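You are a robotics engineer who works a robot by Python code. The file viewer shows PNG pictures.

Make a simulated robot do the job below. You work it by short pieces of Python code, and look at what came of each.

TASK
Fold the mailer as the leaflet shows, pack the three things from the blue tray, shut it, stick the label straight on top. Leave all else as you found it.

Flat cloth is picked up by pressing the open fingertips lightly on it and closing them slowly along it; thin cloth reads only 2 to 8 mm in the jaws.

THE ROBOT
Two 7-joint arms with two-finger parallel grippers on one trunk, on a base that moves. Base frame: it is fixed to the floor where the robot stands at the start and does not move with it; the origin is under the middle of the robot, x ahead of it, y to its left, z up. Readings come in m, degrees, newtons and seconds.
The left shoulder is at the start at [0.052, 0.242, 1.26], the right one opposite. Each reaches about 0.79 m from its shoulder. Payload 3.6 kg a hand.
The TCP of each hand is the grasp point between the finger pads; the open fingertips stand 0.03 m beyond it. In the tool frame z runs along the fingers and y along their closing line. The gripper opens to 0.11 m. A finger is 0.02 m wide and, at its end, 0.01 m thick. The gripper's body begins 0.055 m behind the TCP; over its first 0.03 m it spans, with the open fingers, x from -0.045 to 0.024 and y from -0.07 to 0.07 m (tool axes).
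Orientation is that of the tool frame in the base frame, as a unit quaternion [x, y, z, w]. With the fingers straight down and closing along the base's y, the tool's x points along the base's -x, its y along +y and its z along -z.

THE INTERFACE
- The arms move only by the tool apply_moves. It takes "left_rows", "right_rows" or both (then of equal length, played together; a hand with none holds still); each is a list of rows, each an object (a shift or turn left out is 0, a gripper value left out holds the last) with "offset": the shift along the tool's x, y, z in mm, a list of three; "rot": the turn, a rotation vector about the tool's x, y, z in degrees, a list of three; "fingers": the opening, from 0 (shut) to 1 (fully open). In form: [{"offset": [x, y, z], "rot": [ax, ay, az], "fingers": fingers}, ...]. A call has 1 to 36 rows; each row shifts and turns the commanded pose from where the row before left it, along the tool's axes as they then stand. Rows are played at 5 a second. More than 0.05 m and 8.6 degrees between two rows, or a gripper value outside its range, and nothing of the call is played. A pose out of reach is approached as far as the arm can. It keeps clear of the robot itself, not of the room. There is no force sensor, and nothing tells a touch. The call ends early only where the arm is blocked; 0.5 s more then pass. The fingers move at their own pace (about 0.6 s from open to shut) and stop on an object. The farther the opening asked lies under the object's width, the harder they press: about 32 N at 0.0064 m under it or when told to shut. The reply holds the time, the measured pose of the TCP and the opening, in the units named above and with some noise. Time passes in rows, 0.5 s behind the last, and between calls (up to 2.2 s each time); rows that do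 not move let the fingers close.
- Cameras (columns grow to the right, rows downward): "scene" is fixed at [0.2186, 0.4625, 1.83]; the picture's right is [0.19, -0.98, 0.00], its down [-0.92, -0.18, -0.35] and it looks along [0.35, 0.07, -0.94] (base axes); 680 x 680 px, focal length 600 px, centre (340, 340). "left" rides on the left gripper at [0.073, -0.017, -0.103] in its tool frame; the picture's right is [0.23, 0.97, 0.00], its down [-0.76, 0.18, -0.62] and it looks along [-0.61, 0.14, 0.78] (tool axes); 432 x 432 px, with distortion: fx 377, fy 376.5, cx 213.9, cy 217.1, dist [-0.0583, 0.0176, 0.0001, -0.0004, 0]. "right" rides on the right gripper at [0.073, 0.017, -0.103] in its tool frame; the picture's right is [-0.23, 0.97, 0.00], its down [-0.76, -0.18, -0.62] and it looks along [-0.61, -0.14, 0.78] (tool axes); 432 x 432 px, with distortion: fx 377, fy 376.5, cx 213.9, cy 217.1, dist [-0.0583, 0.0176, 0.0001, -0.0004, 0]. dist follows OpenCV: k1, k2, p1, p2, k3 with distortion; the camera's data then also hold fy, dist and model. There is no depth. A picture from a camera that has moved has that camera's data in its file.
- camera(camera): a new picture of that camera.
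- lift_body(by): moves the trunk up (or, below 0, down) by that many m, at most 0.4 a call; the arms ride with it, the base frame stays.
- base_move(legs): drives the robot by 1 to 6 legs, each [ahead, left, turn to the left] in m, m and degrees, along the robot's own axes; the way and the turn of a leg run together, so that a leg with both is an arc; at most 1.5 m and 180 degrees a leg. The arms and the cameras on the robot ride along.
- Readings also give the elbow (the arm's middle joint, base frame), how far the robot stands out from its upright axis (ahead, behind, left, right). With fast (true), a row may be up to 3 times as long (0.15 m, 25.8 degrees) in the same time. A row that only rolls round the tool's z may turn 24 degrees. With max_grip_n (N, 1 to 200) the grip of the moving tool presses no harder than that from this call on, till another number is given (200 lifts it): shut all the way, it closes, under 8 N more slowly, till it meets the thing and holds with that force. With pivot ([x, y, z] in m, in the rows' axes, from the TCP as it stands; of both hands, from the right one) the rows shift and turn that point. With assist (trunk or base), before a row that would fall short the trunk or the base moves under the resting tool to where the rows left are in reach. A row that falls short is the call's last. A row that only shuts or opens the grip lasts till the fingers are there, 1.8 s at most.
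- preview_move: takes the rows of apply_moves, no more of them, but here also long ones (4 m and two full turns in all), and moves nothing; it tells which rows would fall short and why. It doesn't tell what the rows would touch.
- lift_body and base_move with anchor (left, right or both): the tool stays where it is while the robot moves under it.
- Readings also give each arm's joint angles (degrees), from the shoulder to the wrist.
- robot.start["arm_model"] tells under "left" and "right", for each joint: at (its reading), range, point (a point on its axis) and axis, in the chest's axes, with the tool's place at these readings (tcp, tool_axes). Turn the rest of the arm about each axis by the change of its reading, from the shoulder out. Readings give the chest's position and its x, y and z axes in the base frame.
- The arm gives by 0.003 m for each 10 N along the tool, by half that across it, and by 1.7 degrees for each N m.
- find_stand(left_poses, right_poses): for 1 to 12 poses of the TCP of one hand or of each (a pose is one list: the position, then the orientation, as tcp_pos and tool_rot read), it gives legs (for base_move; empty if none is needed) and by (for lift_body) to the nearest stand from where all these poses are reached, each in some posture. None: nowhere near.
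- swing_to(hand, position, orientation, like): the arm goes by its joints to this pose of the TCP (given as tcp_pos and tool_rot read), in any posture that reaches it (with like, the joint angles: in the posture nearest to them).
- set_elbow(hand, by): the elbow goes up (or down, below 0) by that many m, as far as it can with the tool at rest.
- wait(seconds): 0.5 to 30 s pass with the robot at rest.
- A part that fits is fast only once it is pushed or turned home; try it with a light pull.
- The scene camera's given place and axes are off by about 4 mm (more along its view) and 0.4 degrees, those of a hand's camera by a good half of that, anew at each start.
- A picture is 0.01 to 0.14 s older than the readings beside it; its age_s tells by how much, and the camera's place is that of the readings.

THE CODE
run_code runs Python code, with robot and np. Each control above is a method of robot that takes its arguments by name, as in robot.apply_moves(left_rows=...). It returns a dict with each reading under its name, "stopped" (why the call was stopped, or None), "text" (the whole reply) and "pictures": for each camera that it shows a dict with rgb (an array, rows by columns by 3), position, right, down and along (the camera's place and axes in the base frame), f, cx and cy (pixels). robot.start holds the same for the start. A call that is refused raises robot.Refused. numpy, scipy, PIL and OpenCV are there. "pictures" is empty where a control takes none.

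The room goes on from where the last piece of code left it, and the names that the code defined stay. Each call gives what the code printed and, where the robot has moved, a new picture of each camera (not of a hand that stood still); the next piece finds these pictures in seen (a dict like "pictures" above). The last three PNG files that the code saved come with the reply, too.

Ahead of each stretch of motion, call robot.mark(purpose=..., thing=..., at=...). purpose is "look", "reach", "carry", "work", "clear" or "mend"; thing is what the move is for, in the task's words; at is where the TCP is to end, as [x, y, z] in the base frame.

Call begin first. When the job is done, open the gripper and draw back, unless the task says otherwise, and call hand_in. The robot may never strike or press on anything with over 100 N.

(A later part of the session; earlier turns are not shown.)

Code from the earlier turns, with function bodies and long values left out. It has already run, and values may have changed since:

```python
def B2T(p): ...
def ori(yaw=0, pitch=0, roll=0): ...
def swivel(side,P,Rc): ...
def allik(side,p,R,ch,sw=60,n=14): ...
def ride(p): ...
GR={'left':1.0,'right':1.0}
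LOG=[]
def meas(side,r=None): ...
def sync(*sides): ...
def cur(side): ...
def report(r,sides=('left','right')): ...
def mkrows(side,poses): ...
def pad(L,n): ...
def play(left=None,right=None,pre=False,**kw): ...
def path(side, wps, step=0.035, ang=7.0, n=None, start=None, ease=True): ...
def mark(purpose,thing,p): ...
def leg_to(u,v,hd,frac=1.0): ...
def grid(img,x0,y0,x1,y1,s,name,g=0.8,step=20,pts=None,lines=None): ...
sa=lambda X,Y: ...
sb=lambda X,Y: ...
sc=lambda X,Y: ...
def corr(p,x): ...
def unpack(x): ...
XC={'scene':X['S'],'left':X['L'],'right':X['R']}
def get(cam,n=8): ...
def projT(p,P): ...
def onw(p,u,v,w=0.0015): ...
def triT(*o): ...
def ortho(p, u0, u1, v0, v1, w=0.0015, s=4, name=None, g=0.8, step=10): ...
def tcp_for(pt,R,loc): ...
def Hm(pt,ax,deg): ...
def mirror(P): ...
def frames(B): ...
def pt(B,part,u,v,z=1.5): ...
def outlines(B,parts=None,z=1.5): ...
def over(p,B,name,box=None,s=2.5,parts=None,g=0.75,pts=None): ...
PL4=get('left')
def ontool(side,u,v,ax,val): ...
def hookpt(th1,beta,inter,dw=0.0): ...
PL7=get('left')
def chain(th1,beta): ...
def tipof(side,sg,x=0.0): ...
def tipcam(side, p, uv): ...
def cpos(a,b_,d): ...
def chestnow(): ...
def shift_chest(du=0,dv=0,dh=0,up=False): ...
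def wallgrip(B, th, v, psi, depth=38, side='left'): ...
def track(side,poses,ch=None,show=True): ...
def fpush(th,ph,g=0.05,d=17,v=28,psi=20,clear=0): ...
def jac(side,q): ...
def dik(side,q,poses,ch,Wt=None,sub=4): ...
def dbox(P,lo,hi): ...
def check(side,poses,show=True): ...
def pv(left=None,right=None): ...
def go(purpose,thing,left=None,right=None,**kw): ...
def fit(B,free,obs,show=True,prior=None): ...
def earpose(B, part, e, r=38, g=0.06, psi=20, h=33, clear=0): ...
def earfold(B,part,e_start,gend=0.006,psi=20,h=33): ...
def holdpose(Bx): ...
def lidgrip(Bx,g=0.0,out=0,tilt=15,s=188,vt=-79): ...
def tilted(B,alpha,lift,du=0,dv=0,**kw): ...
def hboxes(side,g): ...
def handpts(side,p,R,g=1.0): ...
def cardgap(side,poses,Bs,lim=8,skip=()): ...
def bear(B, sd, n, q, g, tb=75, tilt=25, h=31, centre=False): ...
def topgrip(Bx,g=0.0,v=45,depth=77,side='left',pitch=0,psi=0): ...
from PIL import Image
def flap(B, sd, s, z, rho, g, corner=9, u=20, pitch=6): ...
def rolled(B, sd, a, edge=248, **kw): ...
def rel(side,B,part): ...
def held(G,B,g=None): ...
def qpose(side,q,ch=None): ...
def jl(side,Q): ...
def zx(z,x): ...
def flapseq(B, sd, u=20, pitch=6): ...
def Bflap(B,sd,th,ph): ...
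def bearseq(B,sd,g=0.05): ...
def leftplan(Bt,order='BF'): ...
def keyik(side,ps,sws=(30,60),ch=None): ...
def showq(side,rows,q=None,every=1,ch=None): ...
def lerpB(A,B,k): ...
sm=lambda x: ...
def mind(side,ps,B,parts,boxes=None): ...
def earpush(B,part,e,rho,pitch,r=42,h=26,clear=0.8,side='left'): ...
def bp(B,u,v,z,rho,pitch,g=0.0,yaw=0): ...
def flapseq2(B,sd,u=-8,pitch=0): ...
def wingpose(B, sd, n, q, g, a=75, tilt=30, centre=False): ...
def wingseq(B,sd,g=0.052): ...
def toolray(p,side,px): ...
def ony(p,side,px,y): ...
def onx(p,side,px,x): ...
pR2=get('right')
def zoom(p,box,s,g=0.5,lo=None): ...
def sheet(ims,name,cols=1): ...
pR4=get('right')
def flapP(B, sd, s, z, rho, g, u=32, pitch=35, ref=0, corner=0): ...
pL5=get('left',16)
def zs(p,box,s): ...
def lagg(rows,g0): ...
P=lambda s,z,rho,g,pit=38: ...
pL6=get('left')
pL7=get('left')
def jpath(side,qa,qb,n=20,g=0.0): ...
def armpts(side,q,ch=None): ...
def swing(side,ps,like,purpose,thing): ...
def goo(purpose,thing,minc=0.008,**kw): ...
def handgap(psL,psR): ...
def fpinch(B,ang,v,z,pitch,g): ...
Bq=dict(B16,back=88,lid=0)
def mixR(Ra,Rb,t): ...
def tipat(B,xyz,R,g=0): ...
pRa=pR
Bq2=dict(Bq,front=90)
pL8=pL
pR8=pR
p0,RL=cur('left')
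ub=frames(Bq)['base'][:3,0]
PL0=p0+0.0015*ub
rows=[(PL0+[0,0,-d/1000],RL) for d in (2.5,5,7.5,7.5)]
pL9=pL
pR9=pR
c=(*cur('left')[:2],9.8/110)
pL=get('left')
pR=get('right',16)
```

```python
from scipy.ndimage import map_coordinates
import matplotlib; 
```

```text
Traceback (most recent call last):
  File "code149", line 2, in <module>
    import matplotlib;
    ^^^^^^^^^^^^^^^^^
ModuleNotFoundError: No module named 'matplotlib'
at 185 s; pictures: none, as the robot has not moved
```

```python
from scipy.ndimage import map_coordinates
def rect(p,B,us,vz,order=3):
    F=frames(B)['base']; P=np.array([[F@[u,v,z,1] for u in us] for v,z in vz])[...,:3]/1000; uv=projT(p,P.reshape(-1,3))
    return np.stack([map_coordinates(p['rgb'][...,c].astype(float),[uv[:,1],uv[:,0]],order=order,mode='nearest').reshape(P.shape[:2]) for c in range(3)],-1)
pR10=get('right',40); pL10=get('left',24); pS=get('scene')
us=np.arange(0,66,0.1); zs=np.arange(9,-5,-0.1)
ims=[]
for p in (pR8,pR9,pR10):
    A_=rect(p,Bq2,us,[(101,z) for z in zs]); ims.append(Image.fromarray((np.clip(A_/255,0,1)**0.6*255).astype(np.uint8)).resize((1320,280)))
    a=A_[:,(us>24)&(us<32)].mean(1); b=A_[:,(us>5)&(us<14)].mean(1)
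    print('z   ',zs[20:130:4].round(1)); print('slotR',a[20:130:4,0].round().astype(int)); print('slotG',a[20:130:4,1].round().astype(int)); print('sideG',b[20:130:4,1].round().astype(int))
sheet(ims,'a.png')
over(pS,dict(Bq2,back=82),'b.png',s=2.6)
```

```text
z    [ 7.   6.6  6.2  5.8  5.4  5.   4.6  4.2  3.8  3.4  3.   2.6  2.2  1.8  1.4  1.   0.6  0.2 -0.2 -0.6 -1.  -1.4 -1.8 -2.2 -2.6 -3.  -3.4 -3.8]
slotR [19 19 19 19 19 19 20 20 20 20 19 22 32 55 78 80 62 37 15  4  9 27 46 53 52 50 49 49]
slotG [34 34 34 34 34 34 34 35 35 34 32 32 41 61 82 84 66 41 21 11 19 40 61 70 71 70 69 69]
sideG [45 45 44 44 43 43 42 43 42 35 25 20 27 38 44 46 47 49 50 53 55 58 60 62 64 66 68 70]
z    [ 7.   6.6  6.2  5.8  5.4  5.   4.6  4.2  3.8  3.4  3.   2.6  2.2  1.8  1.4  1.   0.6  0.2 -0.2 -0.6 -1.  -1.4 -1.8 -2.2 -2.6 -3.  -3.4 -3.8]
slotR [19 19 19 19 19 19 19 23 35 57 77 77 58 33 13  4 10 27 42 50 50 49 48 48 49 50 50 51]
slotG [34 34 34 33 33 33 32 33 43 63 81 81 62 38 19 11 20 39 56 66 68 68 68 68 69 71 72 74]
sideG [43 42 42 42 41 38 30 23 23 31 39 42 44 46 48 52 54 57 59 61 63 64 66 67 69 71 73 75]
z    [ 7.   6.6  6.2  5.8  5.4  5.   4.6  4.2  3.8  3.4  3.   2.6  2.2  1.8  1.4  1.   0.6  0.2 -0.2 -0.6 -1.  -1.4 -1.8 -2.2 -2.6 -3.  -3.4 -3.8]
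slotR [11 12 12 12 12 13 12 13 18 31 48 60 54 35 18 16 28 42 49 49 48 48 49 51 53 55 56 58]
slotG [23 23 23 24 24 23 23 22 26 36 53 63 57 39 25 25 40 57 65 66 66 68 70 72 75 78 80 82]
sideG [41 40 39 39 39 37 35 34 34 37 39 41 42 45 49 52 56 59 61 63 64 66 68 70 73 76 79 81]
at 185 s; pictures: a.png, b.png
```

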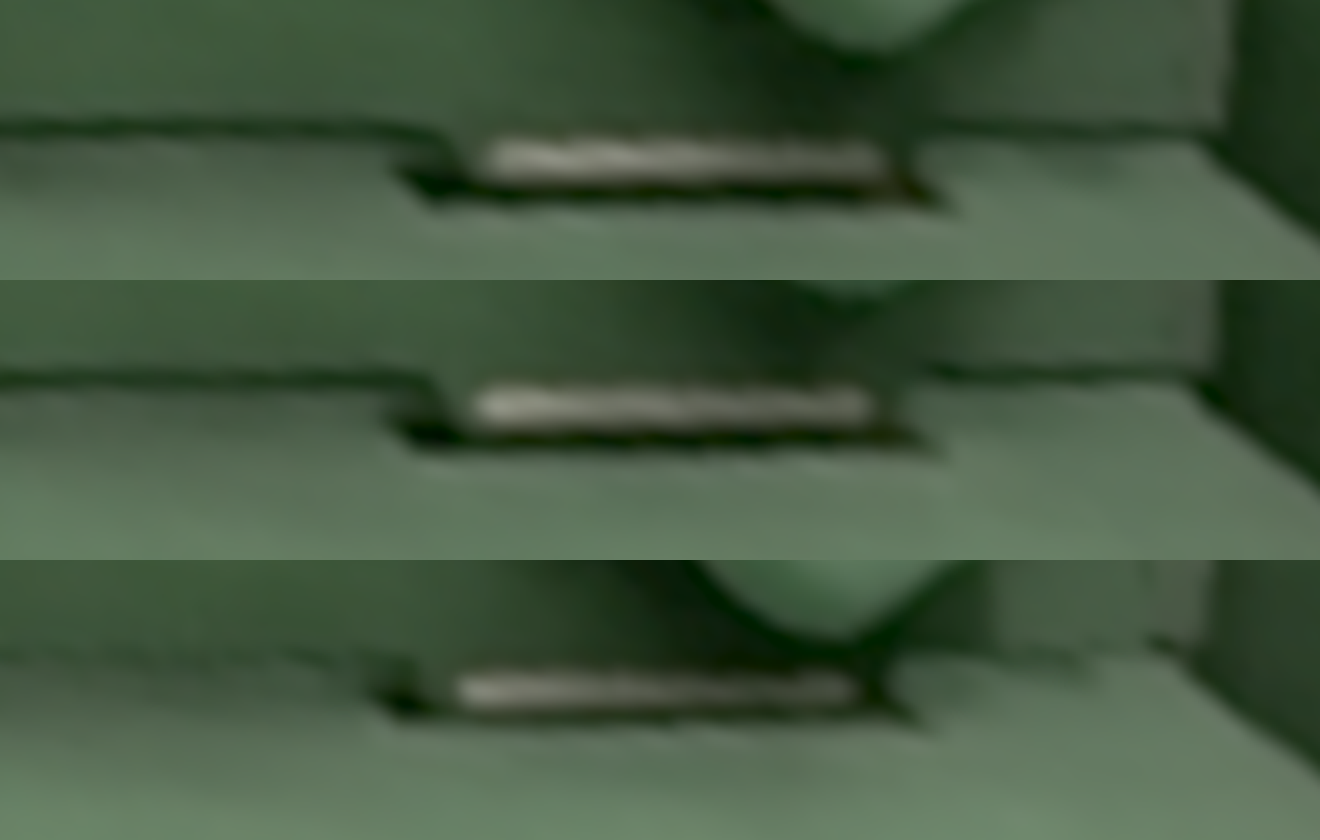

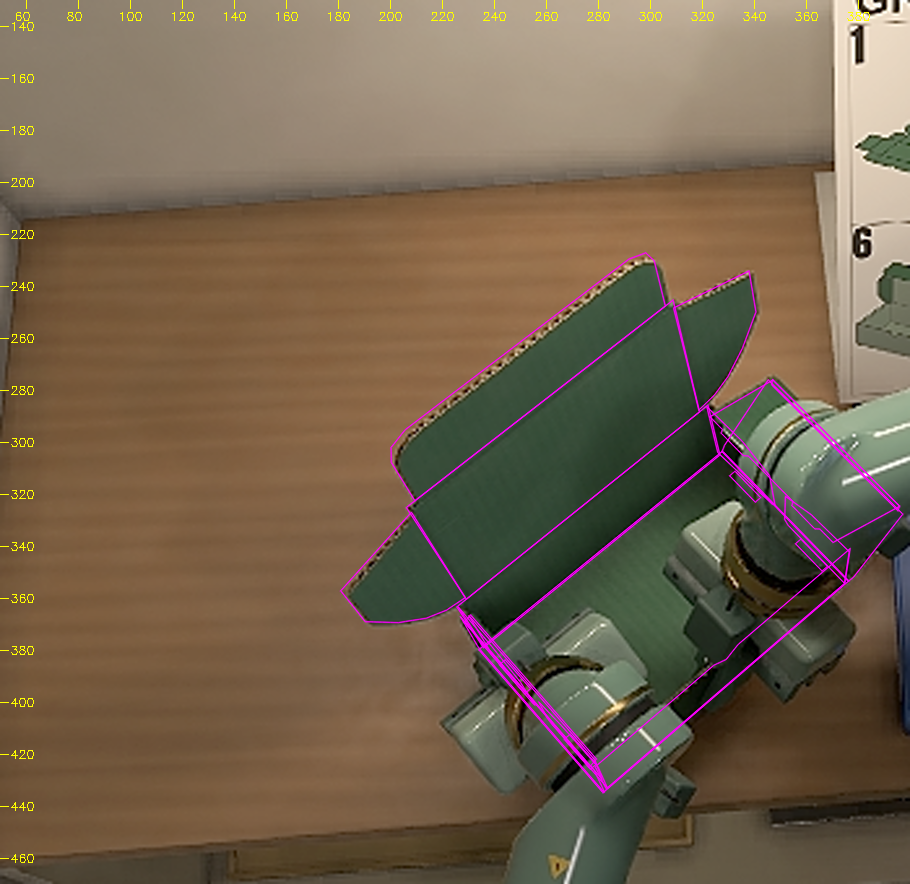

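```python
print(XC)
grid(pL10['rgb'],150,100,432,300,4.5,'a.png',g=0.5)
grid(pL6['rgb'],150,30,432,300,4.2,'b.png',g=0.5)
grid(pL7['rgb'],150,100,432,300,4.5,'c.png',g=0.5)
```

```text
{'scene': array([-3.9407, -0.1079,  7.8797,  0.0553, -0.4096,  0.0582]), 'left': array([-0.2453,  1.9798,  0.1576,  0.1134, -0.3891,  0.0835]), 'right': array([ 0.6737, -1.0434,  0.7661, -0.0916, -0.0997, -0.0621])}
at 185 s; pictures: a.png, b.png, c.png
```

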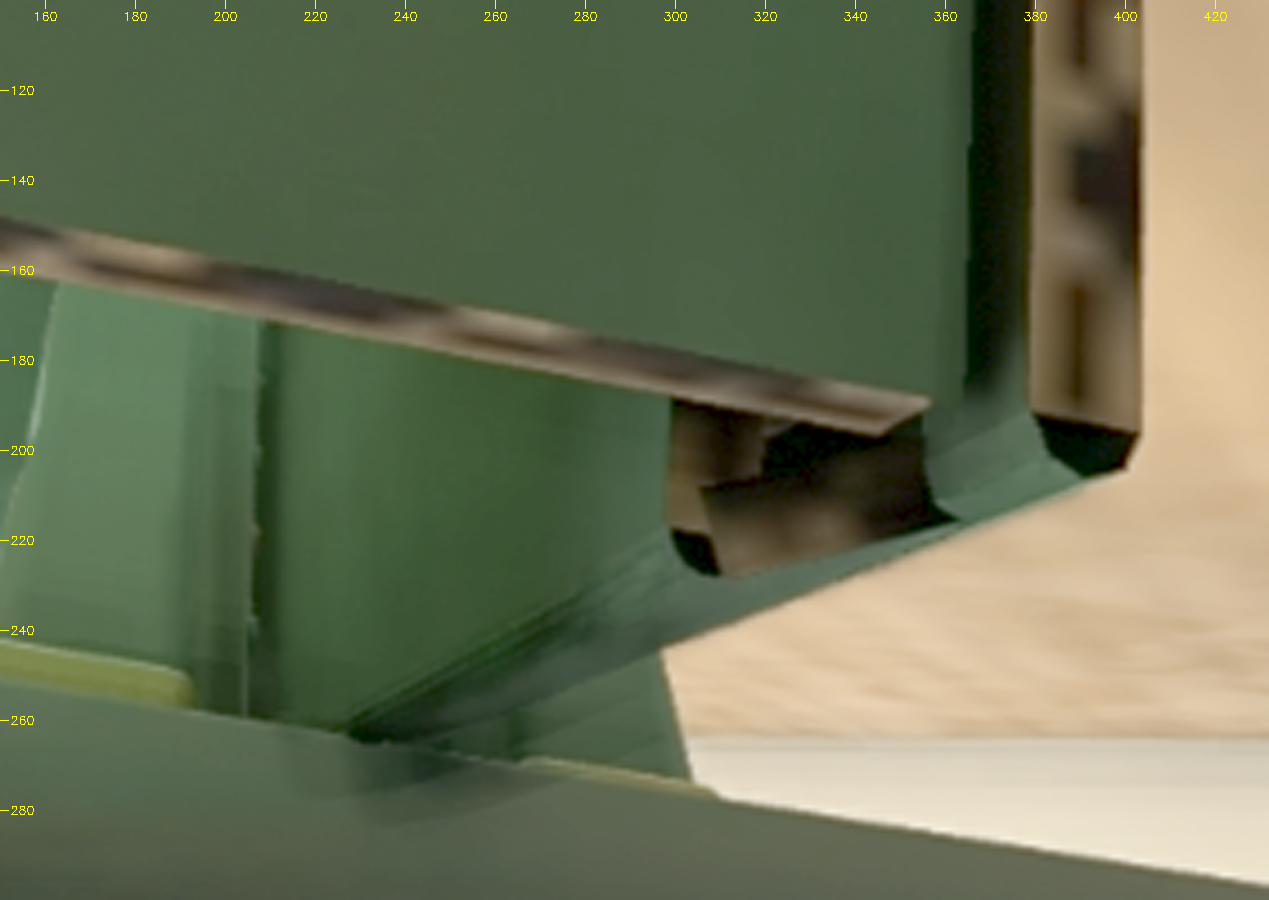

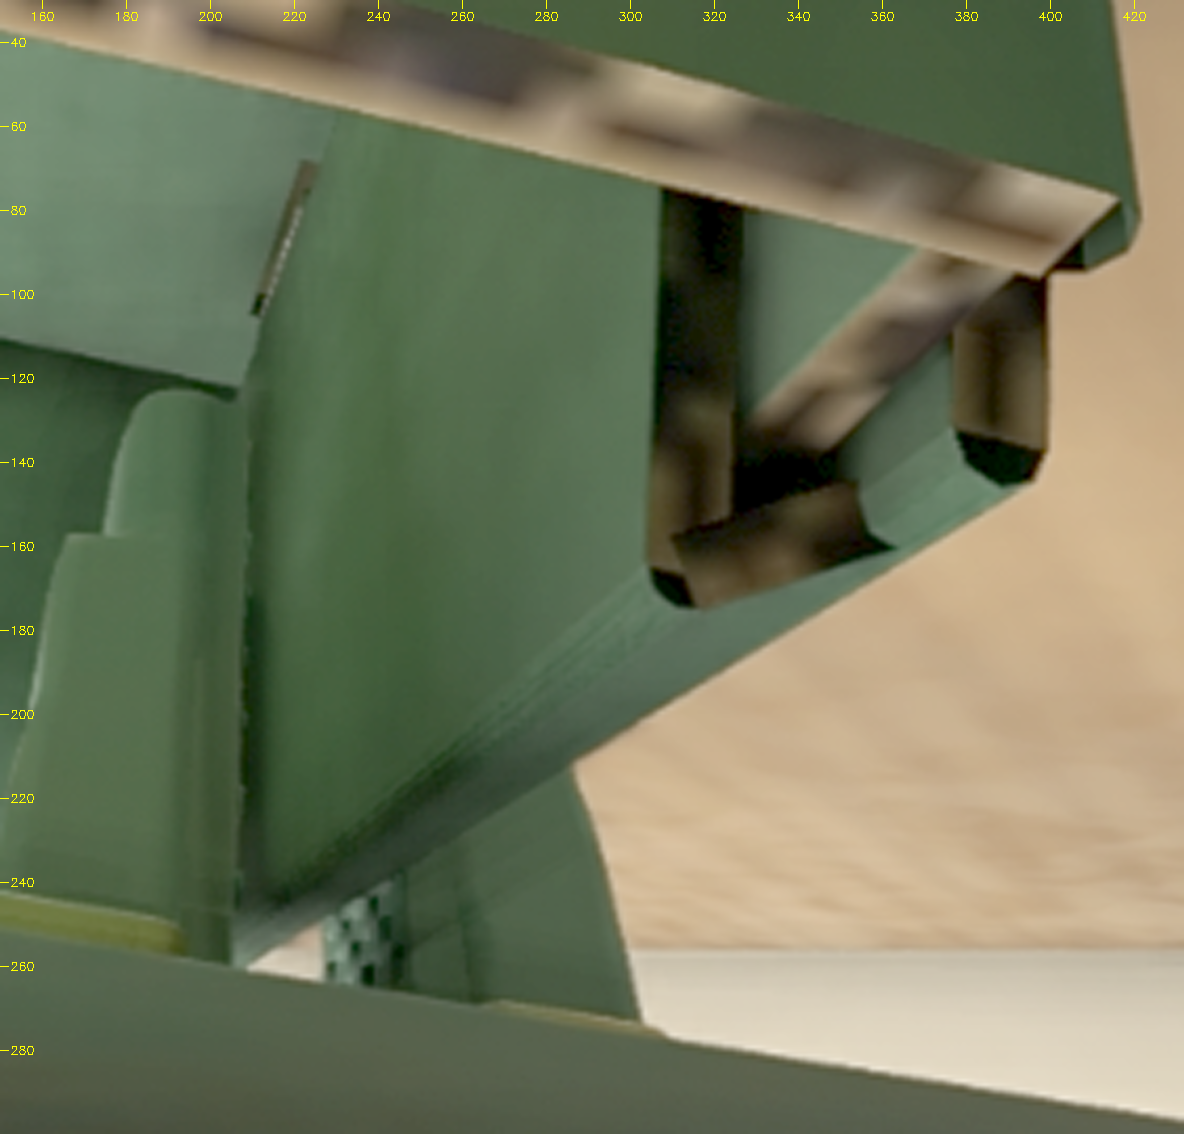

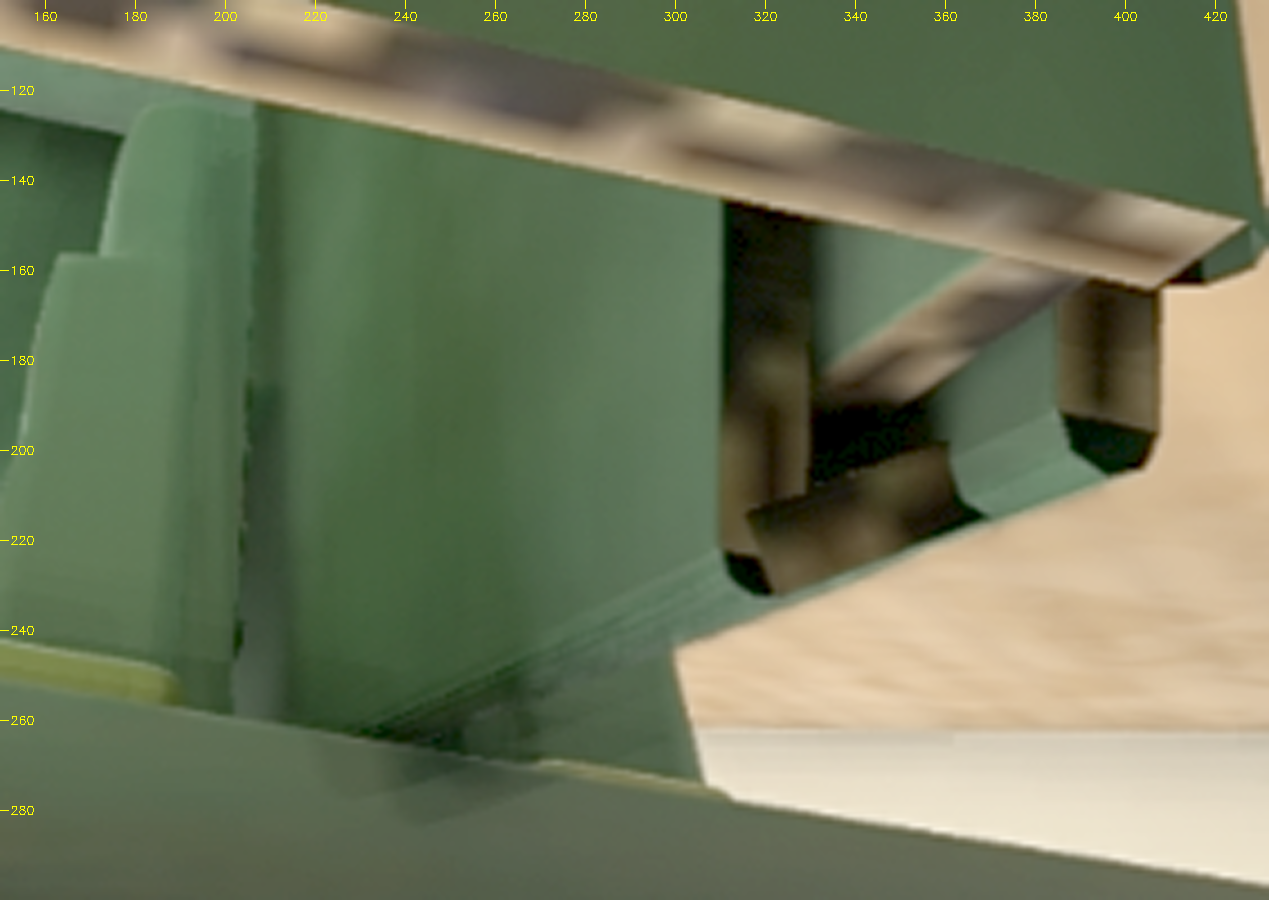

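```python
us=np.arange(-60,66,0.1); zs=np.arange(9,-5,-0.1); ims=[]
Fi=np.linalg.inv(frames(Bq2)['base'])
for p in (pRa,pR9,pR10):
    c=(Fi@np.r_[B2T(p['position'])*1000,1])[:3]; print('cam',c.round(1),'cot',round(c[2]/(101-c[1]),3))
    A_=rect(p,Bq2,us,[(101,z) for z in zs]); ims.append(Image.fromarray((np.clip(A_/160,0,1)**0.55*255).astype(np.uint8)).resize((1638,280)))
    for nm,(lo,hi) in {'end':(18.5,21),'bead':(26,33),'side':(5,14),'Fbead':(-36,-28),'Fside':(-15,-8)}.items():
        if nm[0]=='F' and p is not pRa: continue
        a=A_[:,(us>lo)&(us<hi)].mean(1); print(nm.ljust(5),a[20:130:4,1].round().astype(int))
print('z    ',zs[20:130:4].round(1))
sheet(ims,'a.png')
for k in ['pR2','pL2','pR4','pL4','pL5','PL4','PR6','PR9','PL7']: print(k,B2T(globals()[k]['position']).round(3))
sheet([zoom(globals()[k],(0,0,432,330),1.2,g=0.6) for k in ['pR2','pL2','pR4','pL4','pL5','PL4','PR6','PR9','PL7']],'b.png',cols=3)
```

```text
cam [-104.3 -122.2  189.9] cot 0.851
end   [54 54 54 53 53 52 52 50 47 44 41 40 41 44 47 51 55 58 62 65 68 70 72 73 75 76 77 79]
bead  [42 42 42 42 42 42 41 41 41 42 48 60 74 86 89 80 62 43 29 24 28 37 50 62 71 75 77 77]
side  [55 55 55 55 54 54 54 52 50 48 47 49 51 53 55 57 60 63 66 69 72 75 76 78 79 80 81 82]
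Fbead [25 25 25 25 25 24 24 23 23 22 21 21 23 29 37 43 44 38 28 20 15 15 18 23 28 32 35 36]
Fside [50 49 49 48 48 47 47 46 45 44 44 45 47 50 52 54 55 56 57 59 61 63 66 69 71 72 73 75]
cam [ -81.9 -105.8  104.9] cot 0.507
end   [43 42 42 42 42 39 28 19 18 23 27 26 22 22 27 38 49 58 64 65 66 67 67 67 67 68 69 70]
bead  [31 31 31 31 31 31 30 31 41 60 76 75 58 35 17 10 20 38 55 64 67 67 67 68 69 71 72 74]
side  [43 42 42 42 41 38 30 23 24 31 39 42 44 46 48 52 54 57 59 61 63 64 66 67 69 71 73 75]
cam [ -82.2 -104.9  105.1] cot 0.511
end   [40 39 39 39 39 38 35 29 25 23 20 16 12 14 24 40 57 68 71 71 71 72 74 75 75 76 78 79]
bead  [19 20 20 20 21 21 20 20 23 33 47 56 51 35 22 24 40 57 65 65 65 66 69 71 75 78 80 82]
side  [41 40 39 39 39 37 35 34 34 37 39 41 42 45 49 52 56 59 61 63 64 66 68 70 73 76 79 81]
z     [ 7.   6.6  6.2  5.8  5.4  5.   4.6  4.2  3.8  3.4  3.   2.6  2.2  1.8  1.4  1.   0.6  0.2 -0.2 -0.6 -1.  -1.4 -1.8 -2.2 -2.6 -3.  -3.4 -3.8]
pR2 [-0.036 -0.265  0.141]
pL2 [-0.122  0.149  0.137]
pR4 [-0.038 -0.261  0.14 ]
pL4 [-0.132  0.143  0.134]
pL5 [-0.198 -0.071  0.134]
PL4 [-0.126  0.013  0.097]
PR6 [ 0.117 -0.183  0.136]
PR9 [ 0.047 -0.181  0.135]
PL7 [-0.225 -0.003  0.096]
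at 185 s; pictures: a.png, b.png
```

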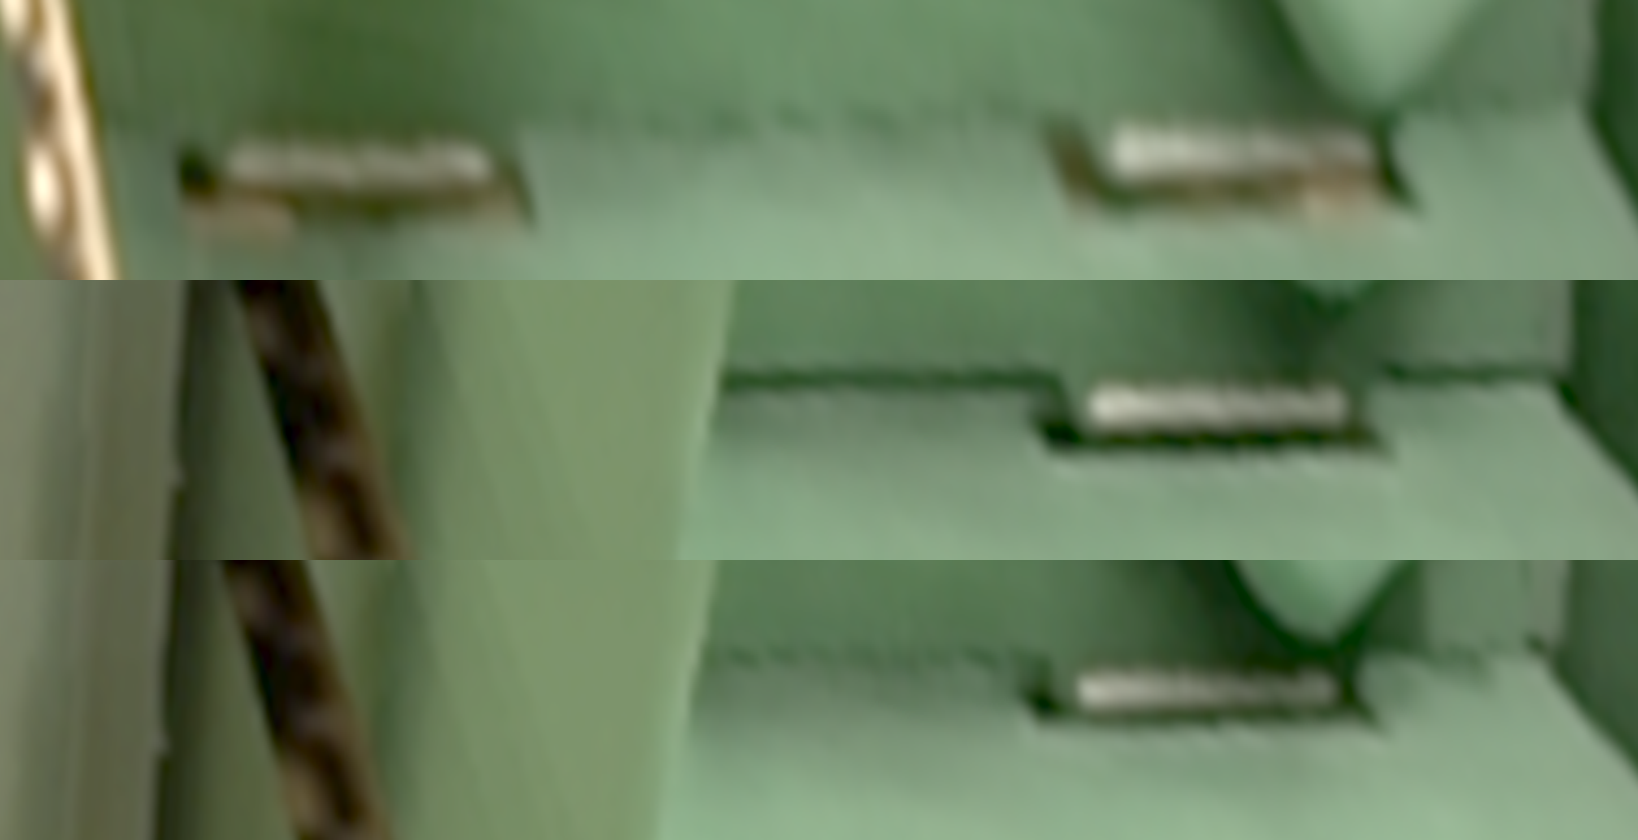

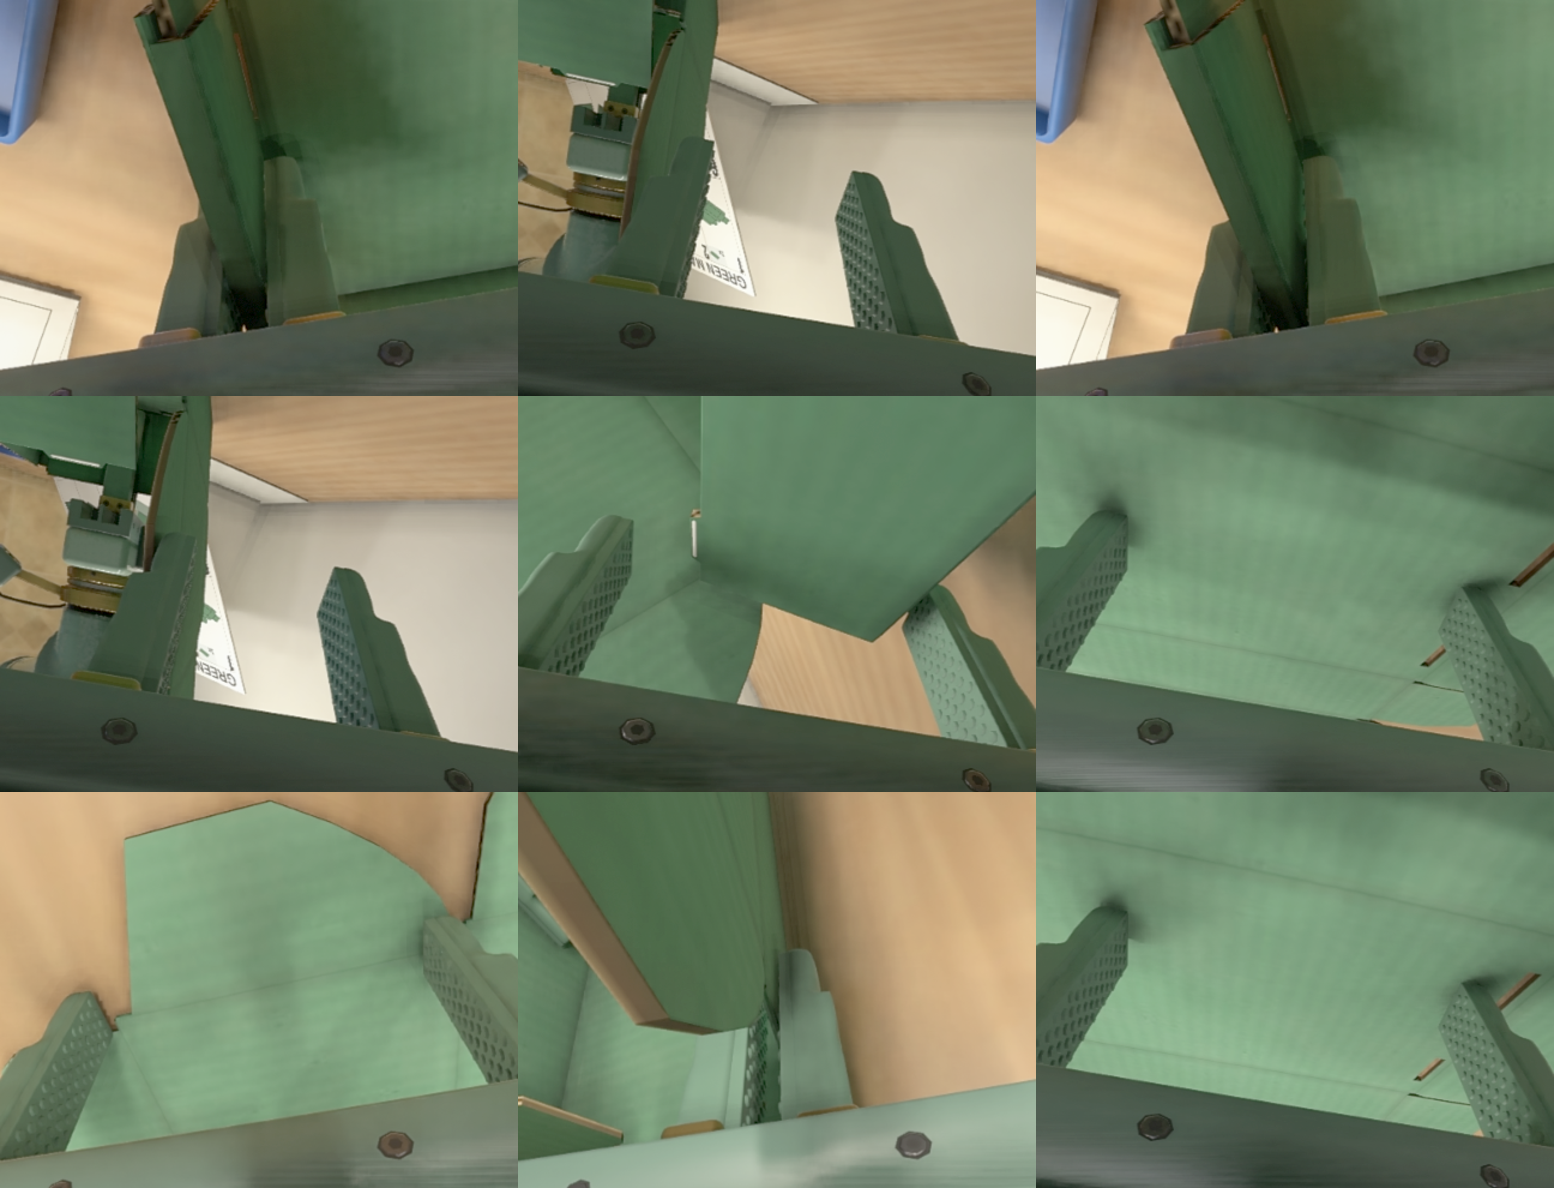

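```python
sheet([zoom(pL5,(120,70,180,160),8,g=0.7),zoom(pR2,(175,15,235,105),8,g=0.5),zoom(pR4,(165,15,225,105),8,g=0.5)],'a.png',cols=3)
sheet([zoom(PL4,(300,110,432,290),5,g=0.8),zoom(PL7,(300,130,432,310),5,g=0.8)],'b.png',cols=2)
for c,r in LOG[-36:-18]: print(r['clock'],r['left_width'],r['right_width'],B2T(np.array(r['right_tcp_pos'])).round(4))
```

```text
103.9 0.0023 0.0516 [-0.055  -0.1603  0.1124]
106.4 0.0023 0.0391 [-0.0778 -0.1064  0.0612]
108.3 0.0023 0.01 [-0.0792 -0.1068  0.0513]
113.6 0.0 0.0083 [ 0.0115 -0.2381  0.0502]
116.3 0.0 0.0084 [ 0.012  -0.2378  0.0501]
118.6 0.0 0.0083 [ 0.0115 -0.2381  0.0502]
121.2 0.0 0.0084 [ 0.0109 -0.2384  0.0501]
123.8 0.0 0.0083 [ 0.0115 -0.238   0.0501]
128.4 0.0414 0.0084 [ 0.0117 -0.2383  0.0501]
129.9 0.0091 0.0084 [ 0.0121 -0.2399  0.0498]
131.2 0.009 0.0084 [ 0.033  -0.2354  0.0504]
135.5 0.0442 0.0083 [ 0.0332 -0.2355  0.0505]
136.8 0.0442 0.0091 [ 0.0335 -0.2356  0.0394]
138.2 0.0442 0.0181 [ 0.0334 -0.2366  0.0384]
140.3 0.0442 0.011 [ 0.0332 -0.2353  0.0388]
144.3 0.0954 0.0105 [ 0.0333 -0.2353  0.0386]
147.8 0.0091 0.0105 [ 0.0336 -0.2354  0.0384]
148.8 0.011 0.0102 [ 0.0328 -0.2354  0.0387]
at 185 s; pictures: a.png, b.png
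```

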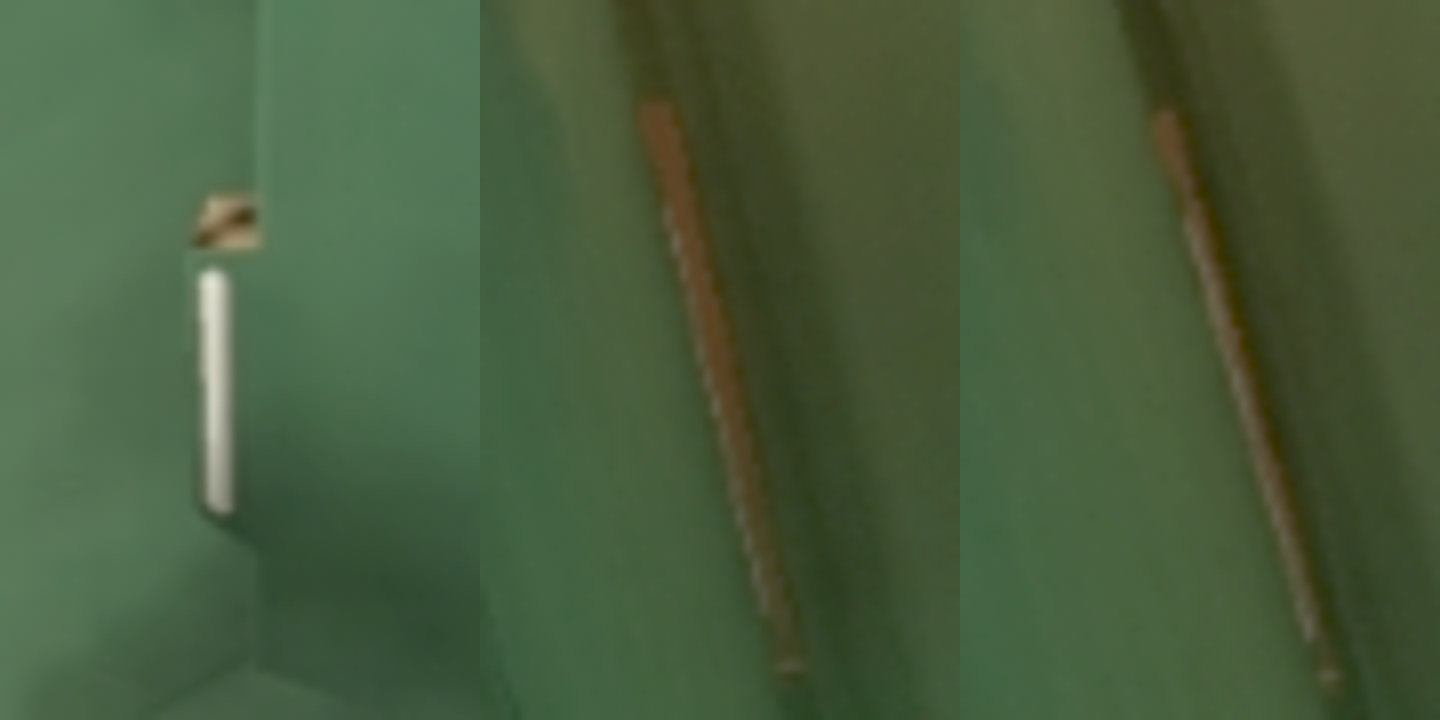

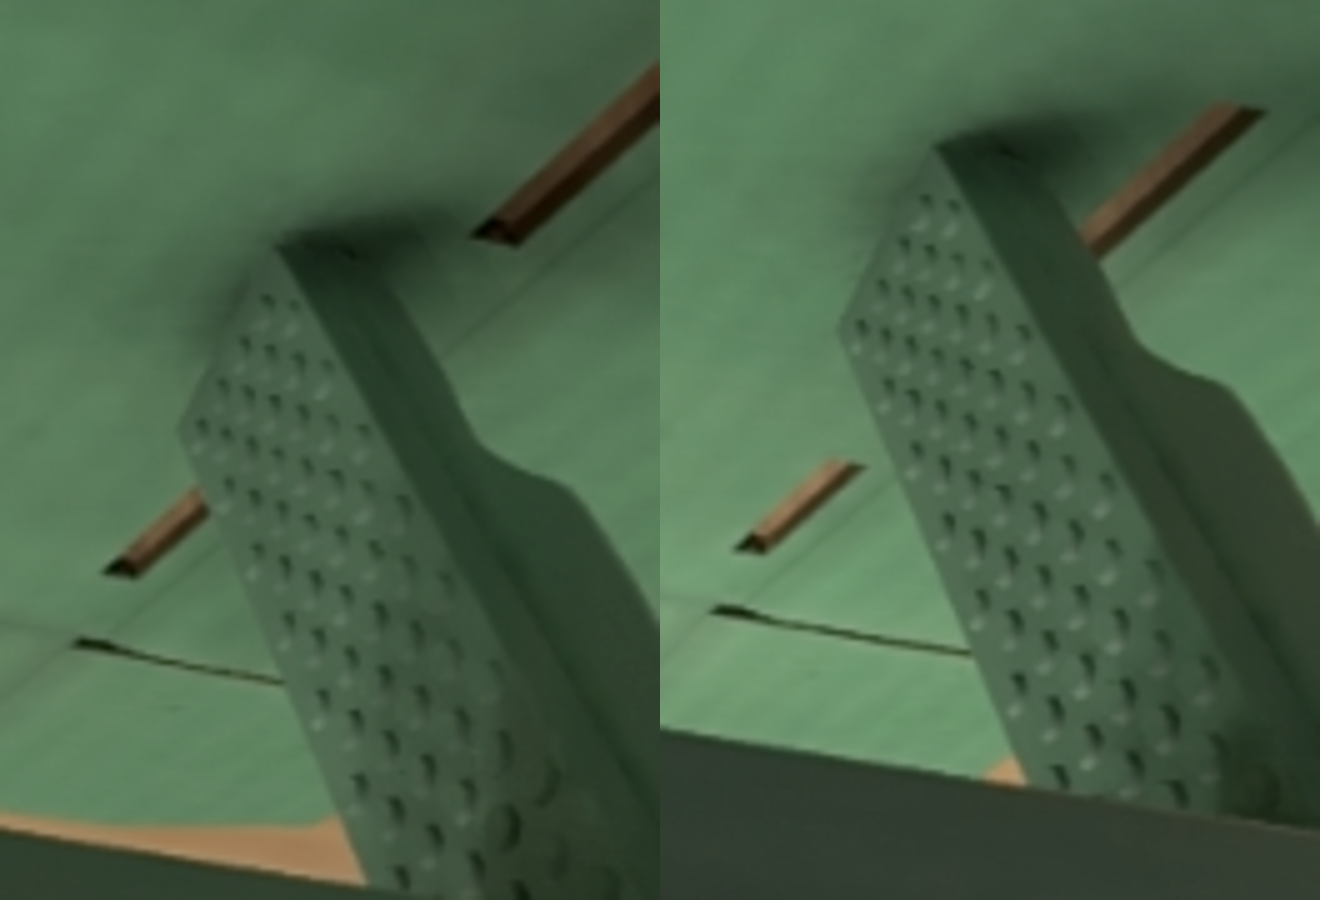

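```python
Bq=dict(Bq,back=82,front=83)
def side(B,u,v,z,lean,g): 
    F=frames(B)['base']; R=F[:3,:3]@ori(90,lean,0); return (tcp_for((F@[u,v,z,1])[:3]/1000,R,[0,0,0.03]),R,g/110)
c=cur('right')
a=[(c[0],c[1],30/110)]+path('right',[fpinch(Bq,87,5,60,25,34),side(Bq,-62,-10,110,28,40),side(Bq,20,-95,200,38,44),side(Bq,85,-114,228,40,44),side(Bq,92,-72,222,40,44)],start=(c[0],c[1],30/110),step=0.042)
b=path('right',[side(Bq,34,-72,222,40,44)],start=a[-1],step=0.02)
rows=a+b; print(len(a),len(b)); check('right',rows); cardgap('right',a,Bq,lim=7); showq('right',rows,every=4)
```

```text
12 5
right {'Bwall': (0.054, 9, 10), 'leaf4': (0.017, 9, 40)} q min [ 63  47 -91  77  91 -93 -44] max [ 83  62 -77 119 148 -63 -11] end elbow [ 0.01 -0.56  0.39]
   right ('F+', 'front') [(0, 6.1)]
0 [-0.083 -0.188  0.043] [ 63.  47. -91. 109.  92. -63. -16.] sw 88 E [-0.01 -0.52  0.3 ]
4 [-0.052 -0.213  0.155] [ 74.  59. -85. 118. 111. -69. -20.] sw 88 E [-0.   -0.57  0.36]
8 [ 0.086 -0.224  0.237] [ 81.  58. -77.  88. 144. -88. -43.] sw 85 E [ 0.01 -0.57  0.39]
12 [ 0.092 -0.172  0.244] [ 83.  49. -78.  81. 144. -88. -41.] sw 83 E [ 0.02 -0.52  0.39]
16 [ 0.051 -0.203  0.244] [ 81.  58. -78.  96. 141. -83. -38.] sw 84 E [ 0.01 -0.56  0.39]
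at 185 s; pictures: none, as the robot has not moved
```

```python
a=[(c[0],c[1],30/110)]+path('right',[fpinch(Bq,87,5,60,25,34),side(Bq,-62,-10,110,27,40),side(Bq,20,-95,202,30,44),side(Bq,83,-114,230,31,44),side(Bq,90,-72,224,31,44)],start=(c[0],c[1],30/110),step=0.042)
b=path('right',[side(Bq,34,-72,224,31,44)],start=a[-1],step=0.02)
Rr=a+b; cardgap('right',a,Bq,lim=7)
pl=(PL0+[0,0,0.0013],RL)
Lr=[(*cur('left')[:2],9.8/110)]*2+[(PL0+[0,0,-0.003],RL,9.8/110)]+[(*pl,9.8/110)]*(len(a)-5)+[(*pl,19/110)]*(len(b)+2)
Rr=Rr+[Rr[-1]]*5; Lr=Lr+[(*pl,19/110)]*2+[(*pl,3/110)]*3
print(len(Lr),len(Rr))
r=goo('mend','mailer back wall',left=Lr,right=Rr,max_grip_n=10,minc=0.02)
if r:
    pS=get('scene');pL=get('left');pR=get('right')
    Bt=dict(Bq,back=89,lid=4)
    over(pS,Bt,'a.png',s=2.6); over(pR,Bt,'b.png',s=2.4); over(pL,Bt,'c.png',s=2.4)
```

```text
right ('F+', 'front') [(0, 6.1)]
22 22
left {'table': (0.052, 1, 40)} q min [  26   -3  -54   89   15 -103   89] max [  27   -2  -54   91   15 -101   89] end elbow [-0.43 -0.03  0.14]
right {'leaf4': (0.036, 9, 40)} q min [ 63  46 -91  80  91 -96 -37] max [ 88  60 -80 120 141 -63 -11] end elbow [ 0.01 -0.55  0.4 ]
22 rows: every row is in reach
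t 190.6 stopped: None
  left tcp [-0.0735 -0.0535  0.0437] err mm [-0.3 -0.9  1.2] deg [-0.3 -0.   0.1] w 0.0088 elbow [-0.431 -0.024  0.145] q [  27   -2  -54   91   16 -103   89]
  right tcp [ 0.0476 -0.1983  0.25  ] err mm [-1.2  1.8  1.6] deg [-0.2  0.1  0. ] w 0.044 elbow [ 0.013 -0.549  0.404] q [ 87  55 -82  98 136 -87 -29]
at 191 s; pictures: scene, right, left, a.png, b.png, c.png
```

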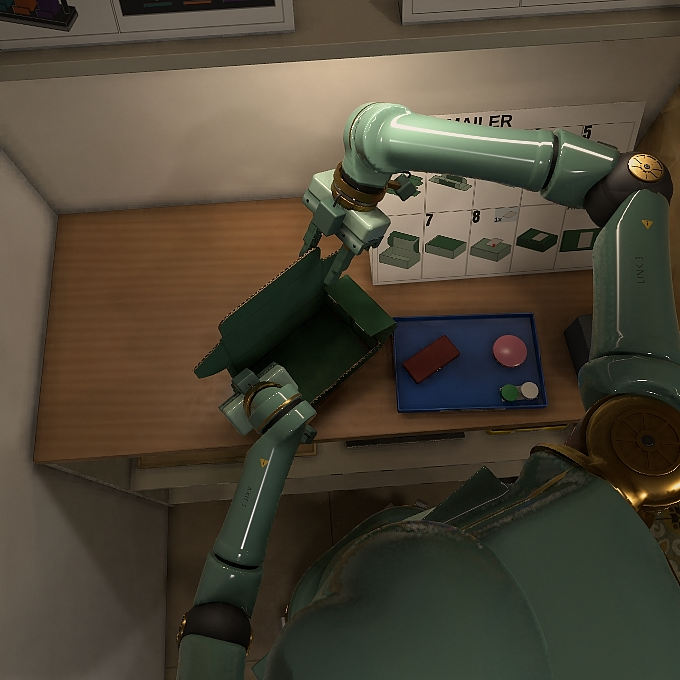

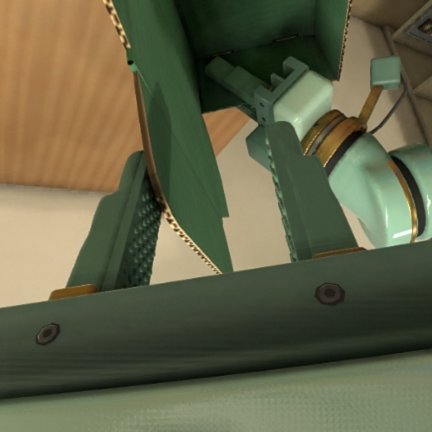

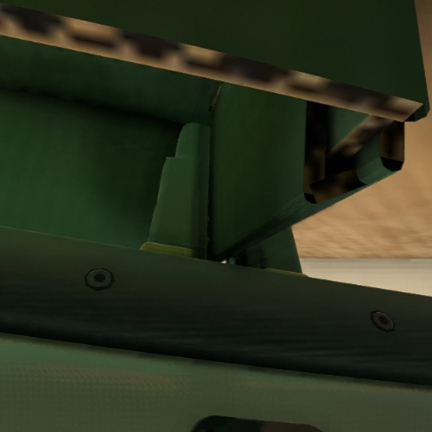

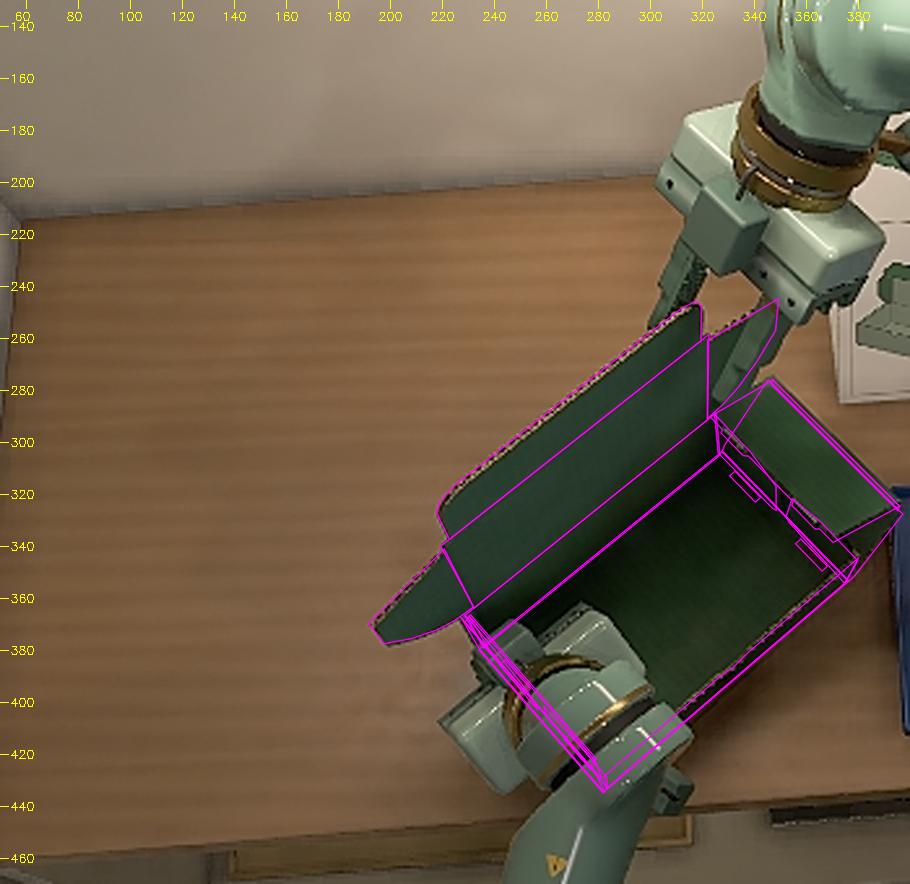

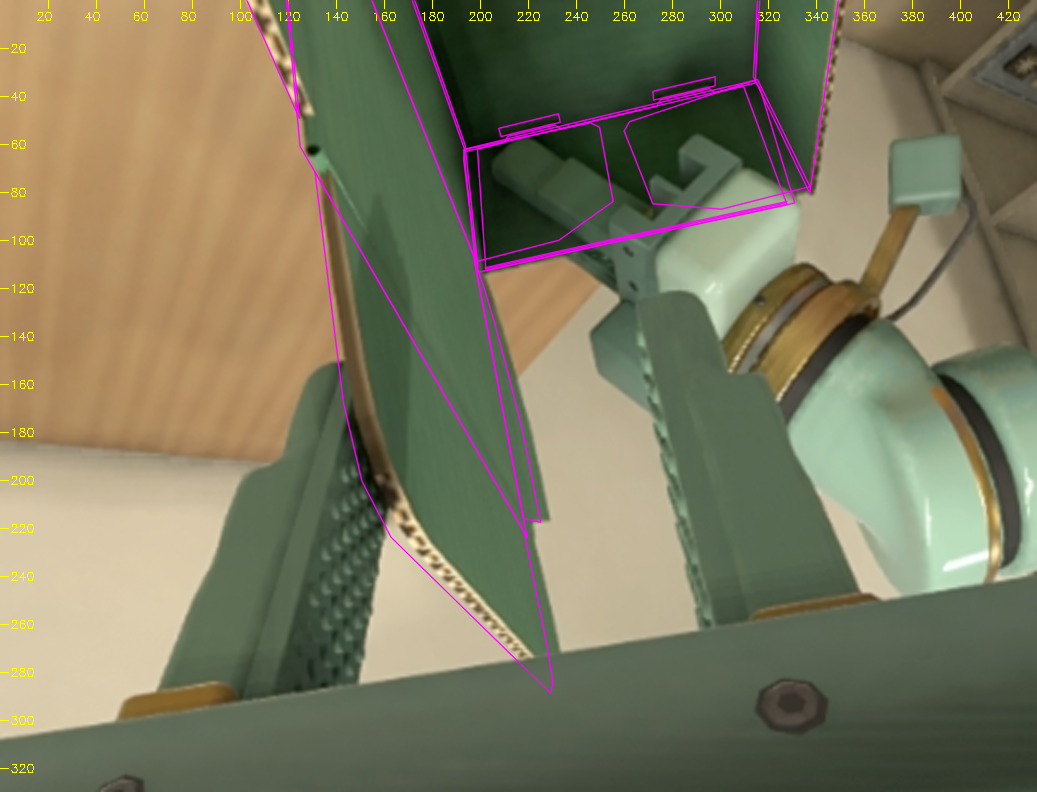

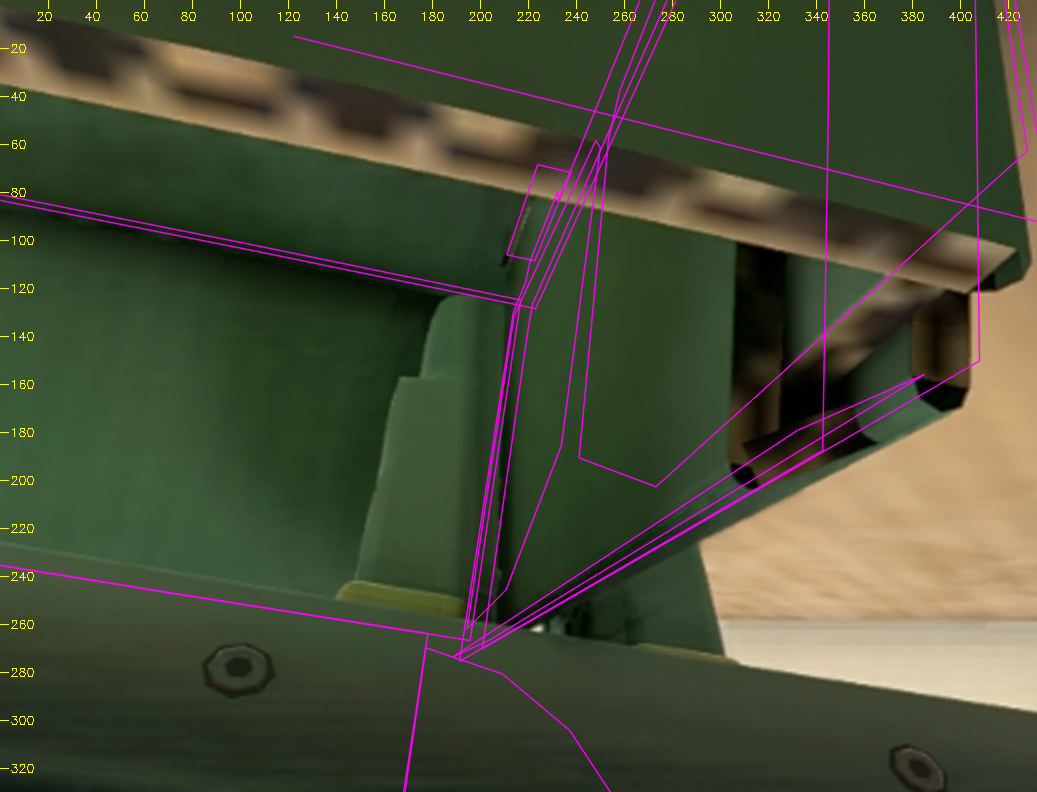

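```python
Bq=dict(Bq,back=88.5,lid=0); Bp=dict(Bq,u=Bq['u']-0.8*ub[0],v=Bq['v']-0.8*ub[1])
a=path('right',[side(Bq,52,-96,234,31,44),side(Bq,40,-116,232,31,44),side(Bq,-15,-85,190,29,40),fpinch(Bp,83,0,105,25,32),fpinch(Bp,83,15,16,25,22)],step=0.042)
cardgap('right',a,Bq,lim=6)
e=fpinch(Bp,83,15,16,25,0)
rows=a+[e,e]+[fpinch(Bp,x,15,16,25,0) for x in (85.5,88.5,90.5)]
r=goo('mend','mailer front wall',right=rows,max_grip_n=200)
pS=get('scene');pL=get('left');pR=get('right',16)
Bq2=dict(Bq,front=90)
over(pS,Bq2,'a.png',s=2.6); over(pR,Bq2,'b.png',s=2.4); zoom(pL,(150,20,432,300),2.2,g=0.55).save('c.png')
```

```text
right ('f-', 'tuck') [(0, 0.0)]
right {'tray': (0.052, 12, 18)} q min [ 62  47 -93  93  78 -92 -33] max [ 88  64 -81 128 140 -58  -6] end elbow [-0.   -0.52  0.31]
16 rows: every row is in reach
t 194.8 stopped: None
  left tcp [-0.0732 -0.0532  0.0437] err mm [ 0.  -0.5  1.2] deg [-0.4 -0.1  0.2] w 0.0088 elbow [-0.43  -0.024  0.148] q [  27   -2  -54   91   16 -103   90]
  right tcp [-0.0833 -0.1871  0.0446] err mm [1.  1.5 1.8] deg [ 0.8 -0.7  0.3] w 0.003 elbow [-0.001 -0.526  0.307] q [ 64  47 -92 110  90 -61 -16]
at 195 s; pictures: scene, right, a.png, b.png, c.png
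```

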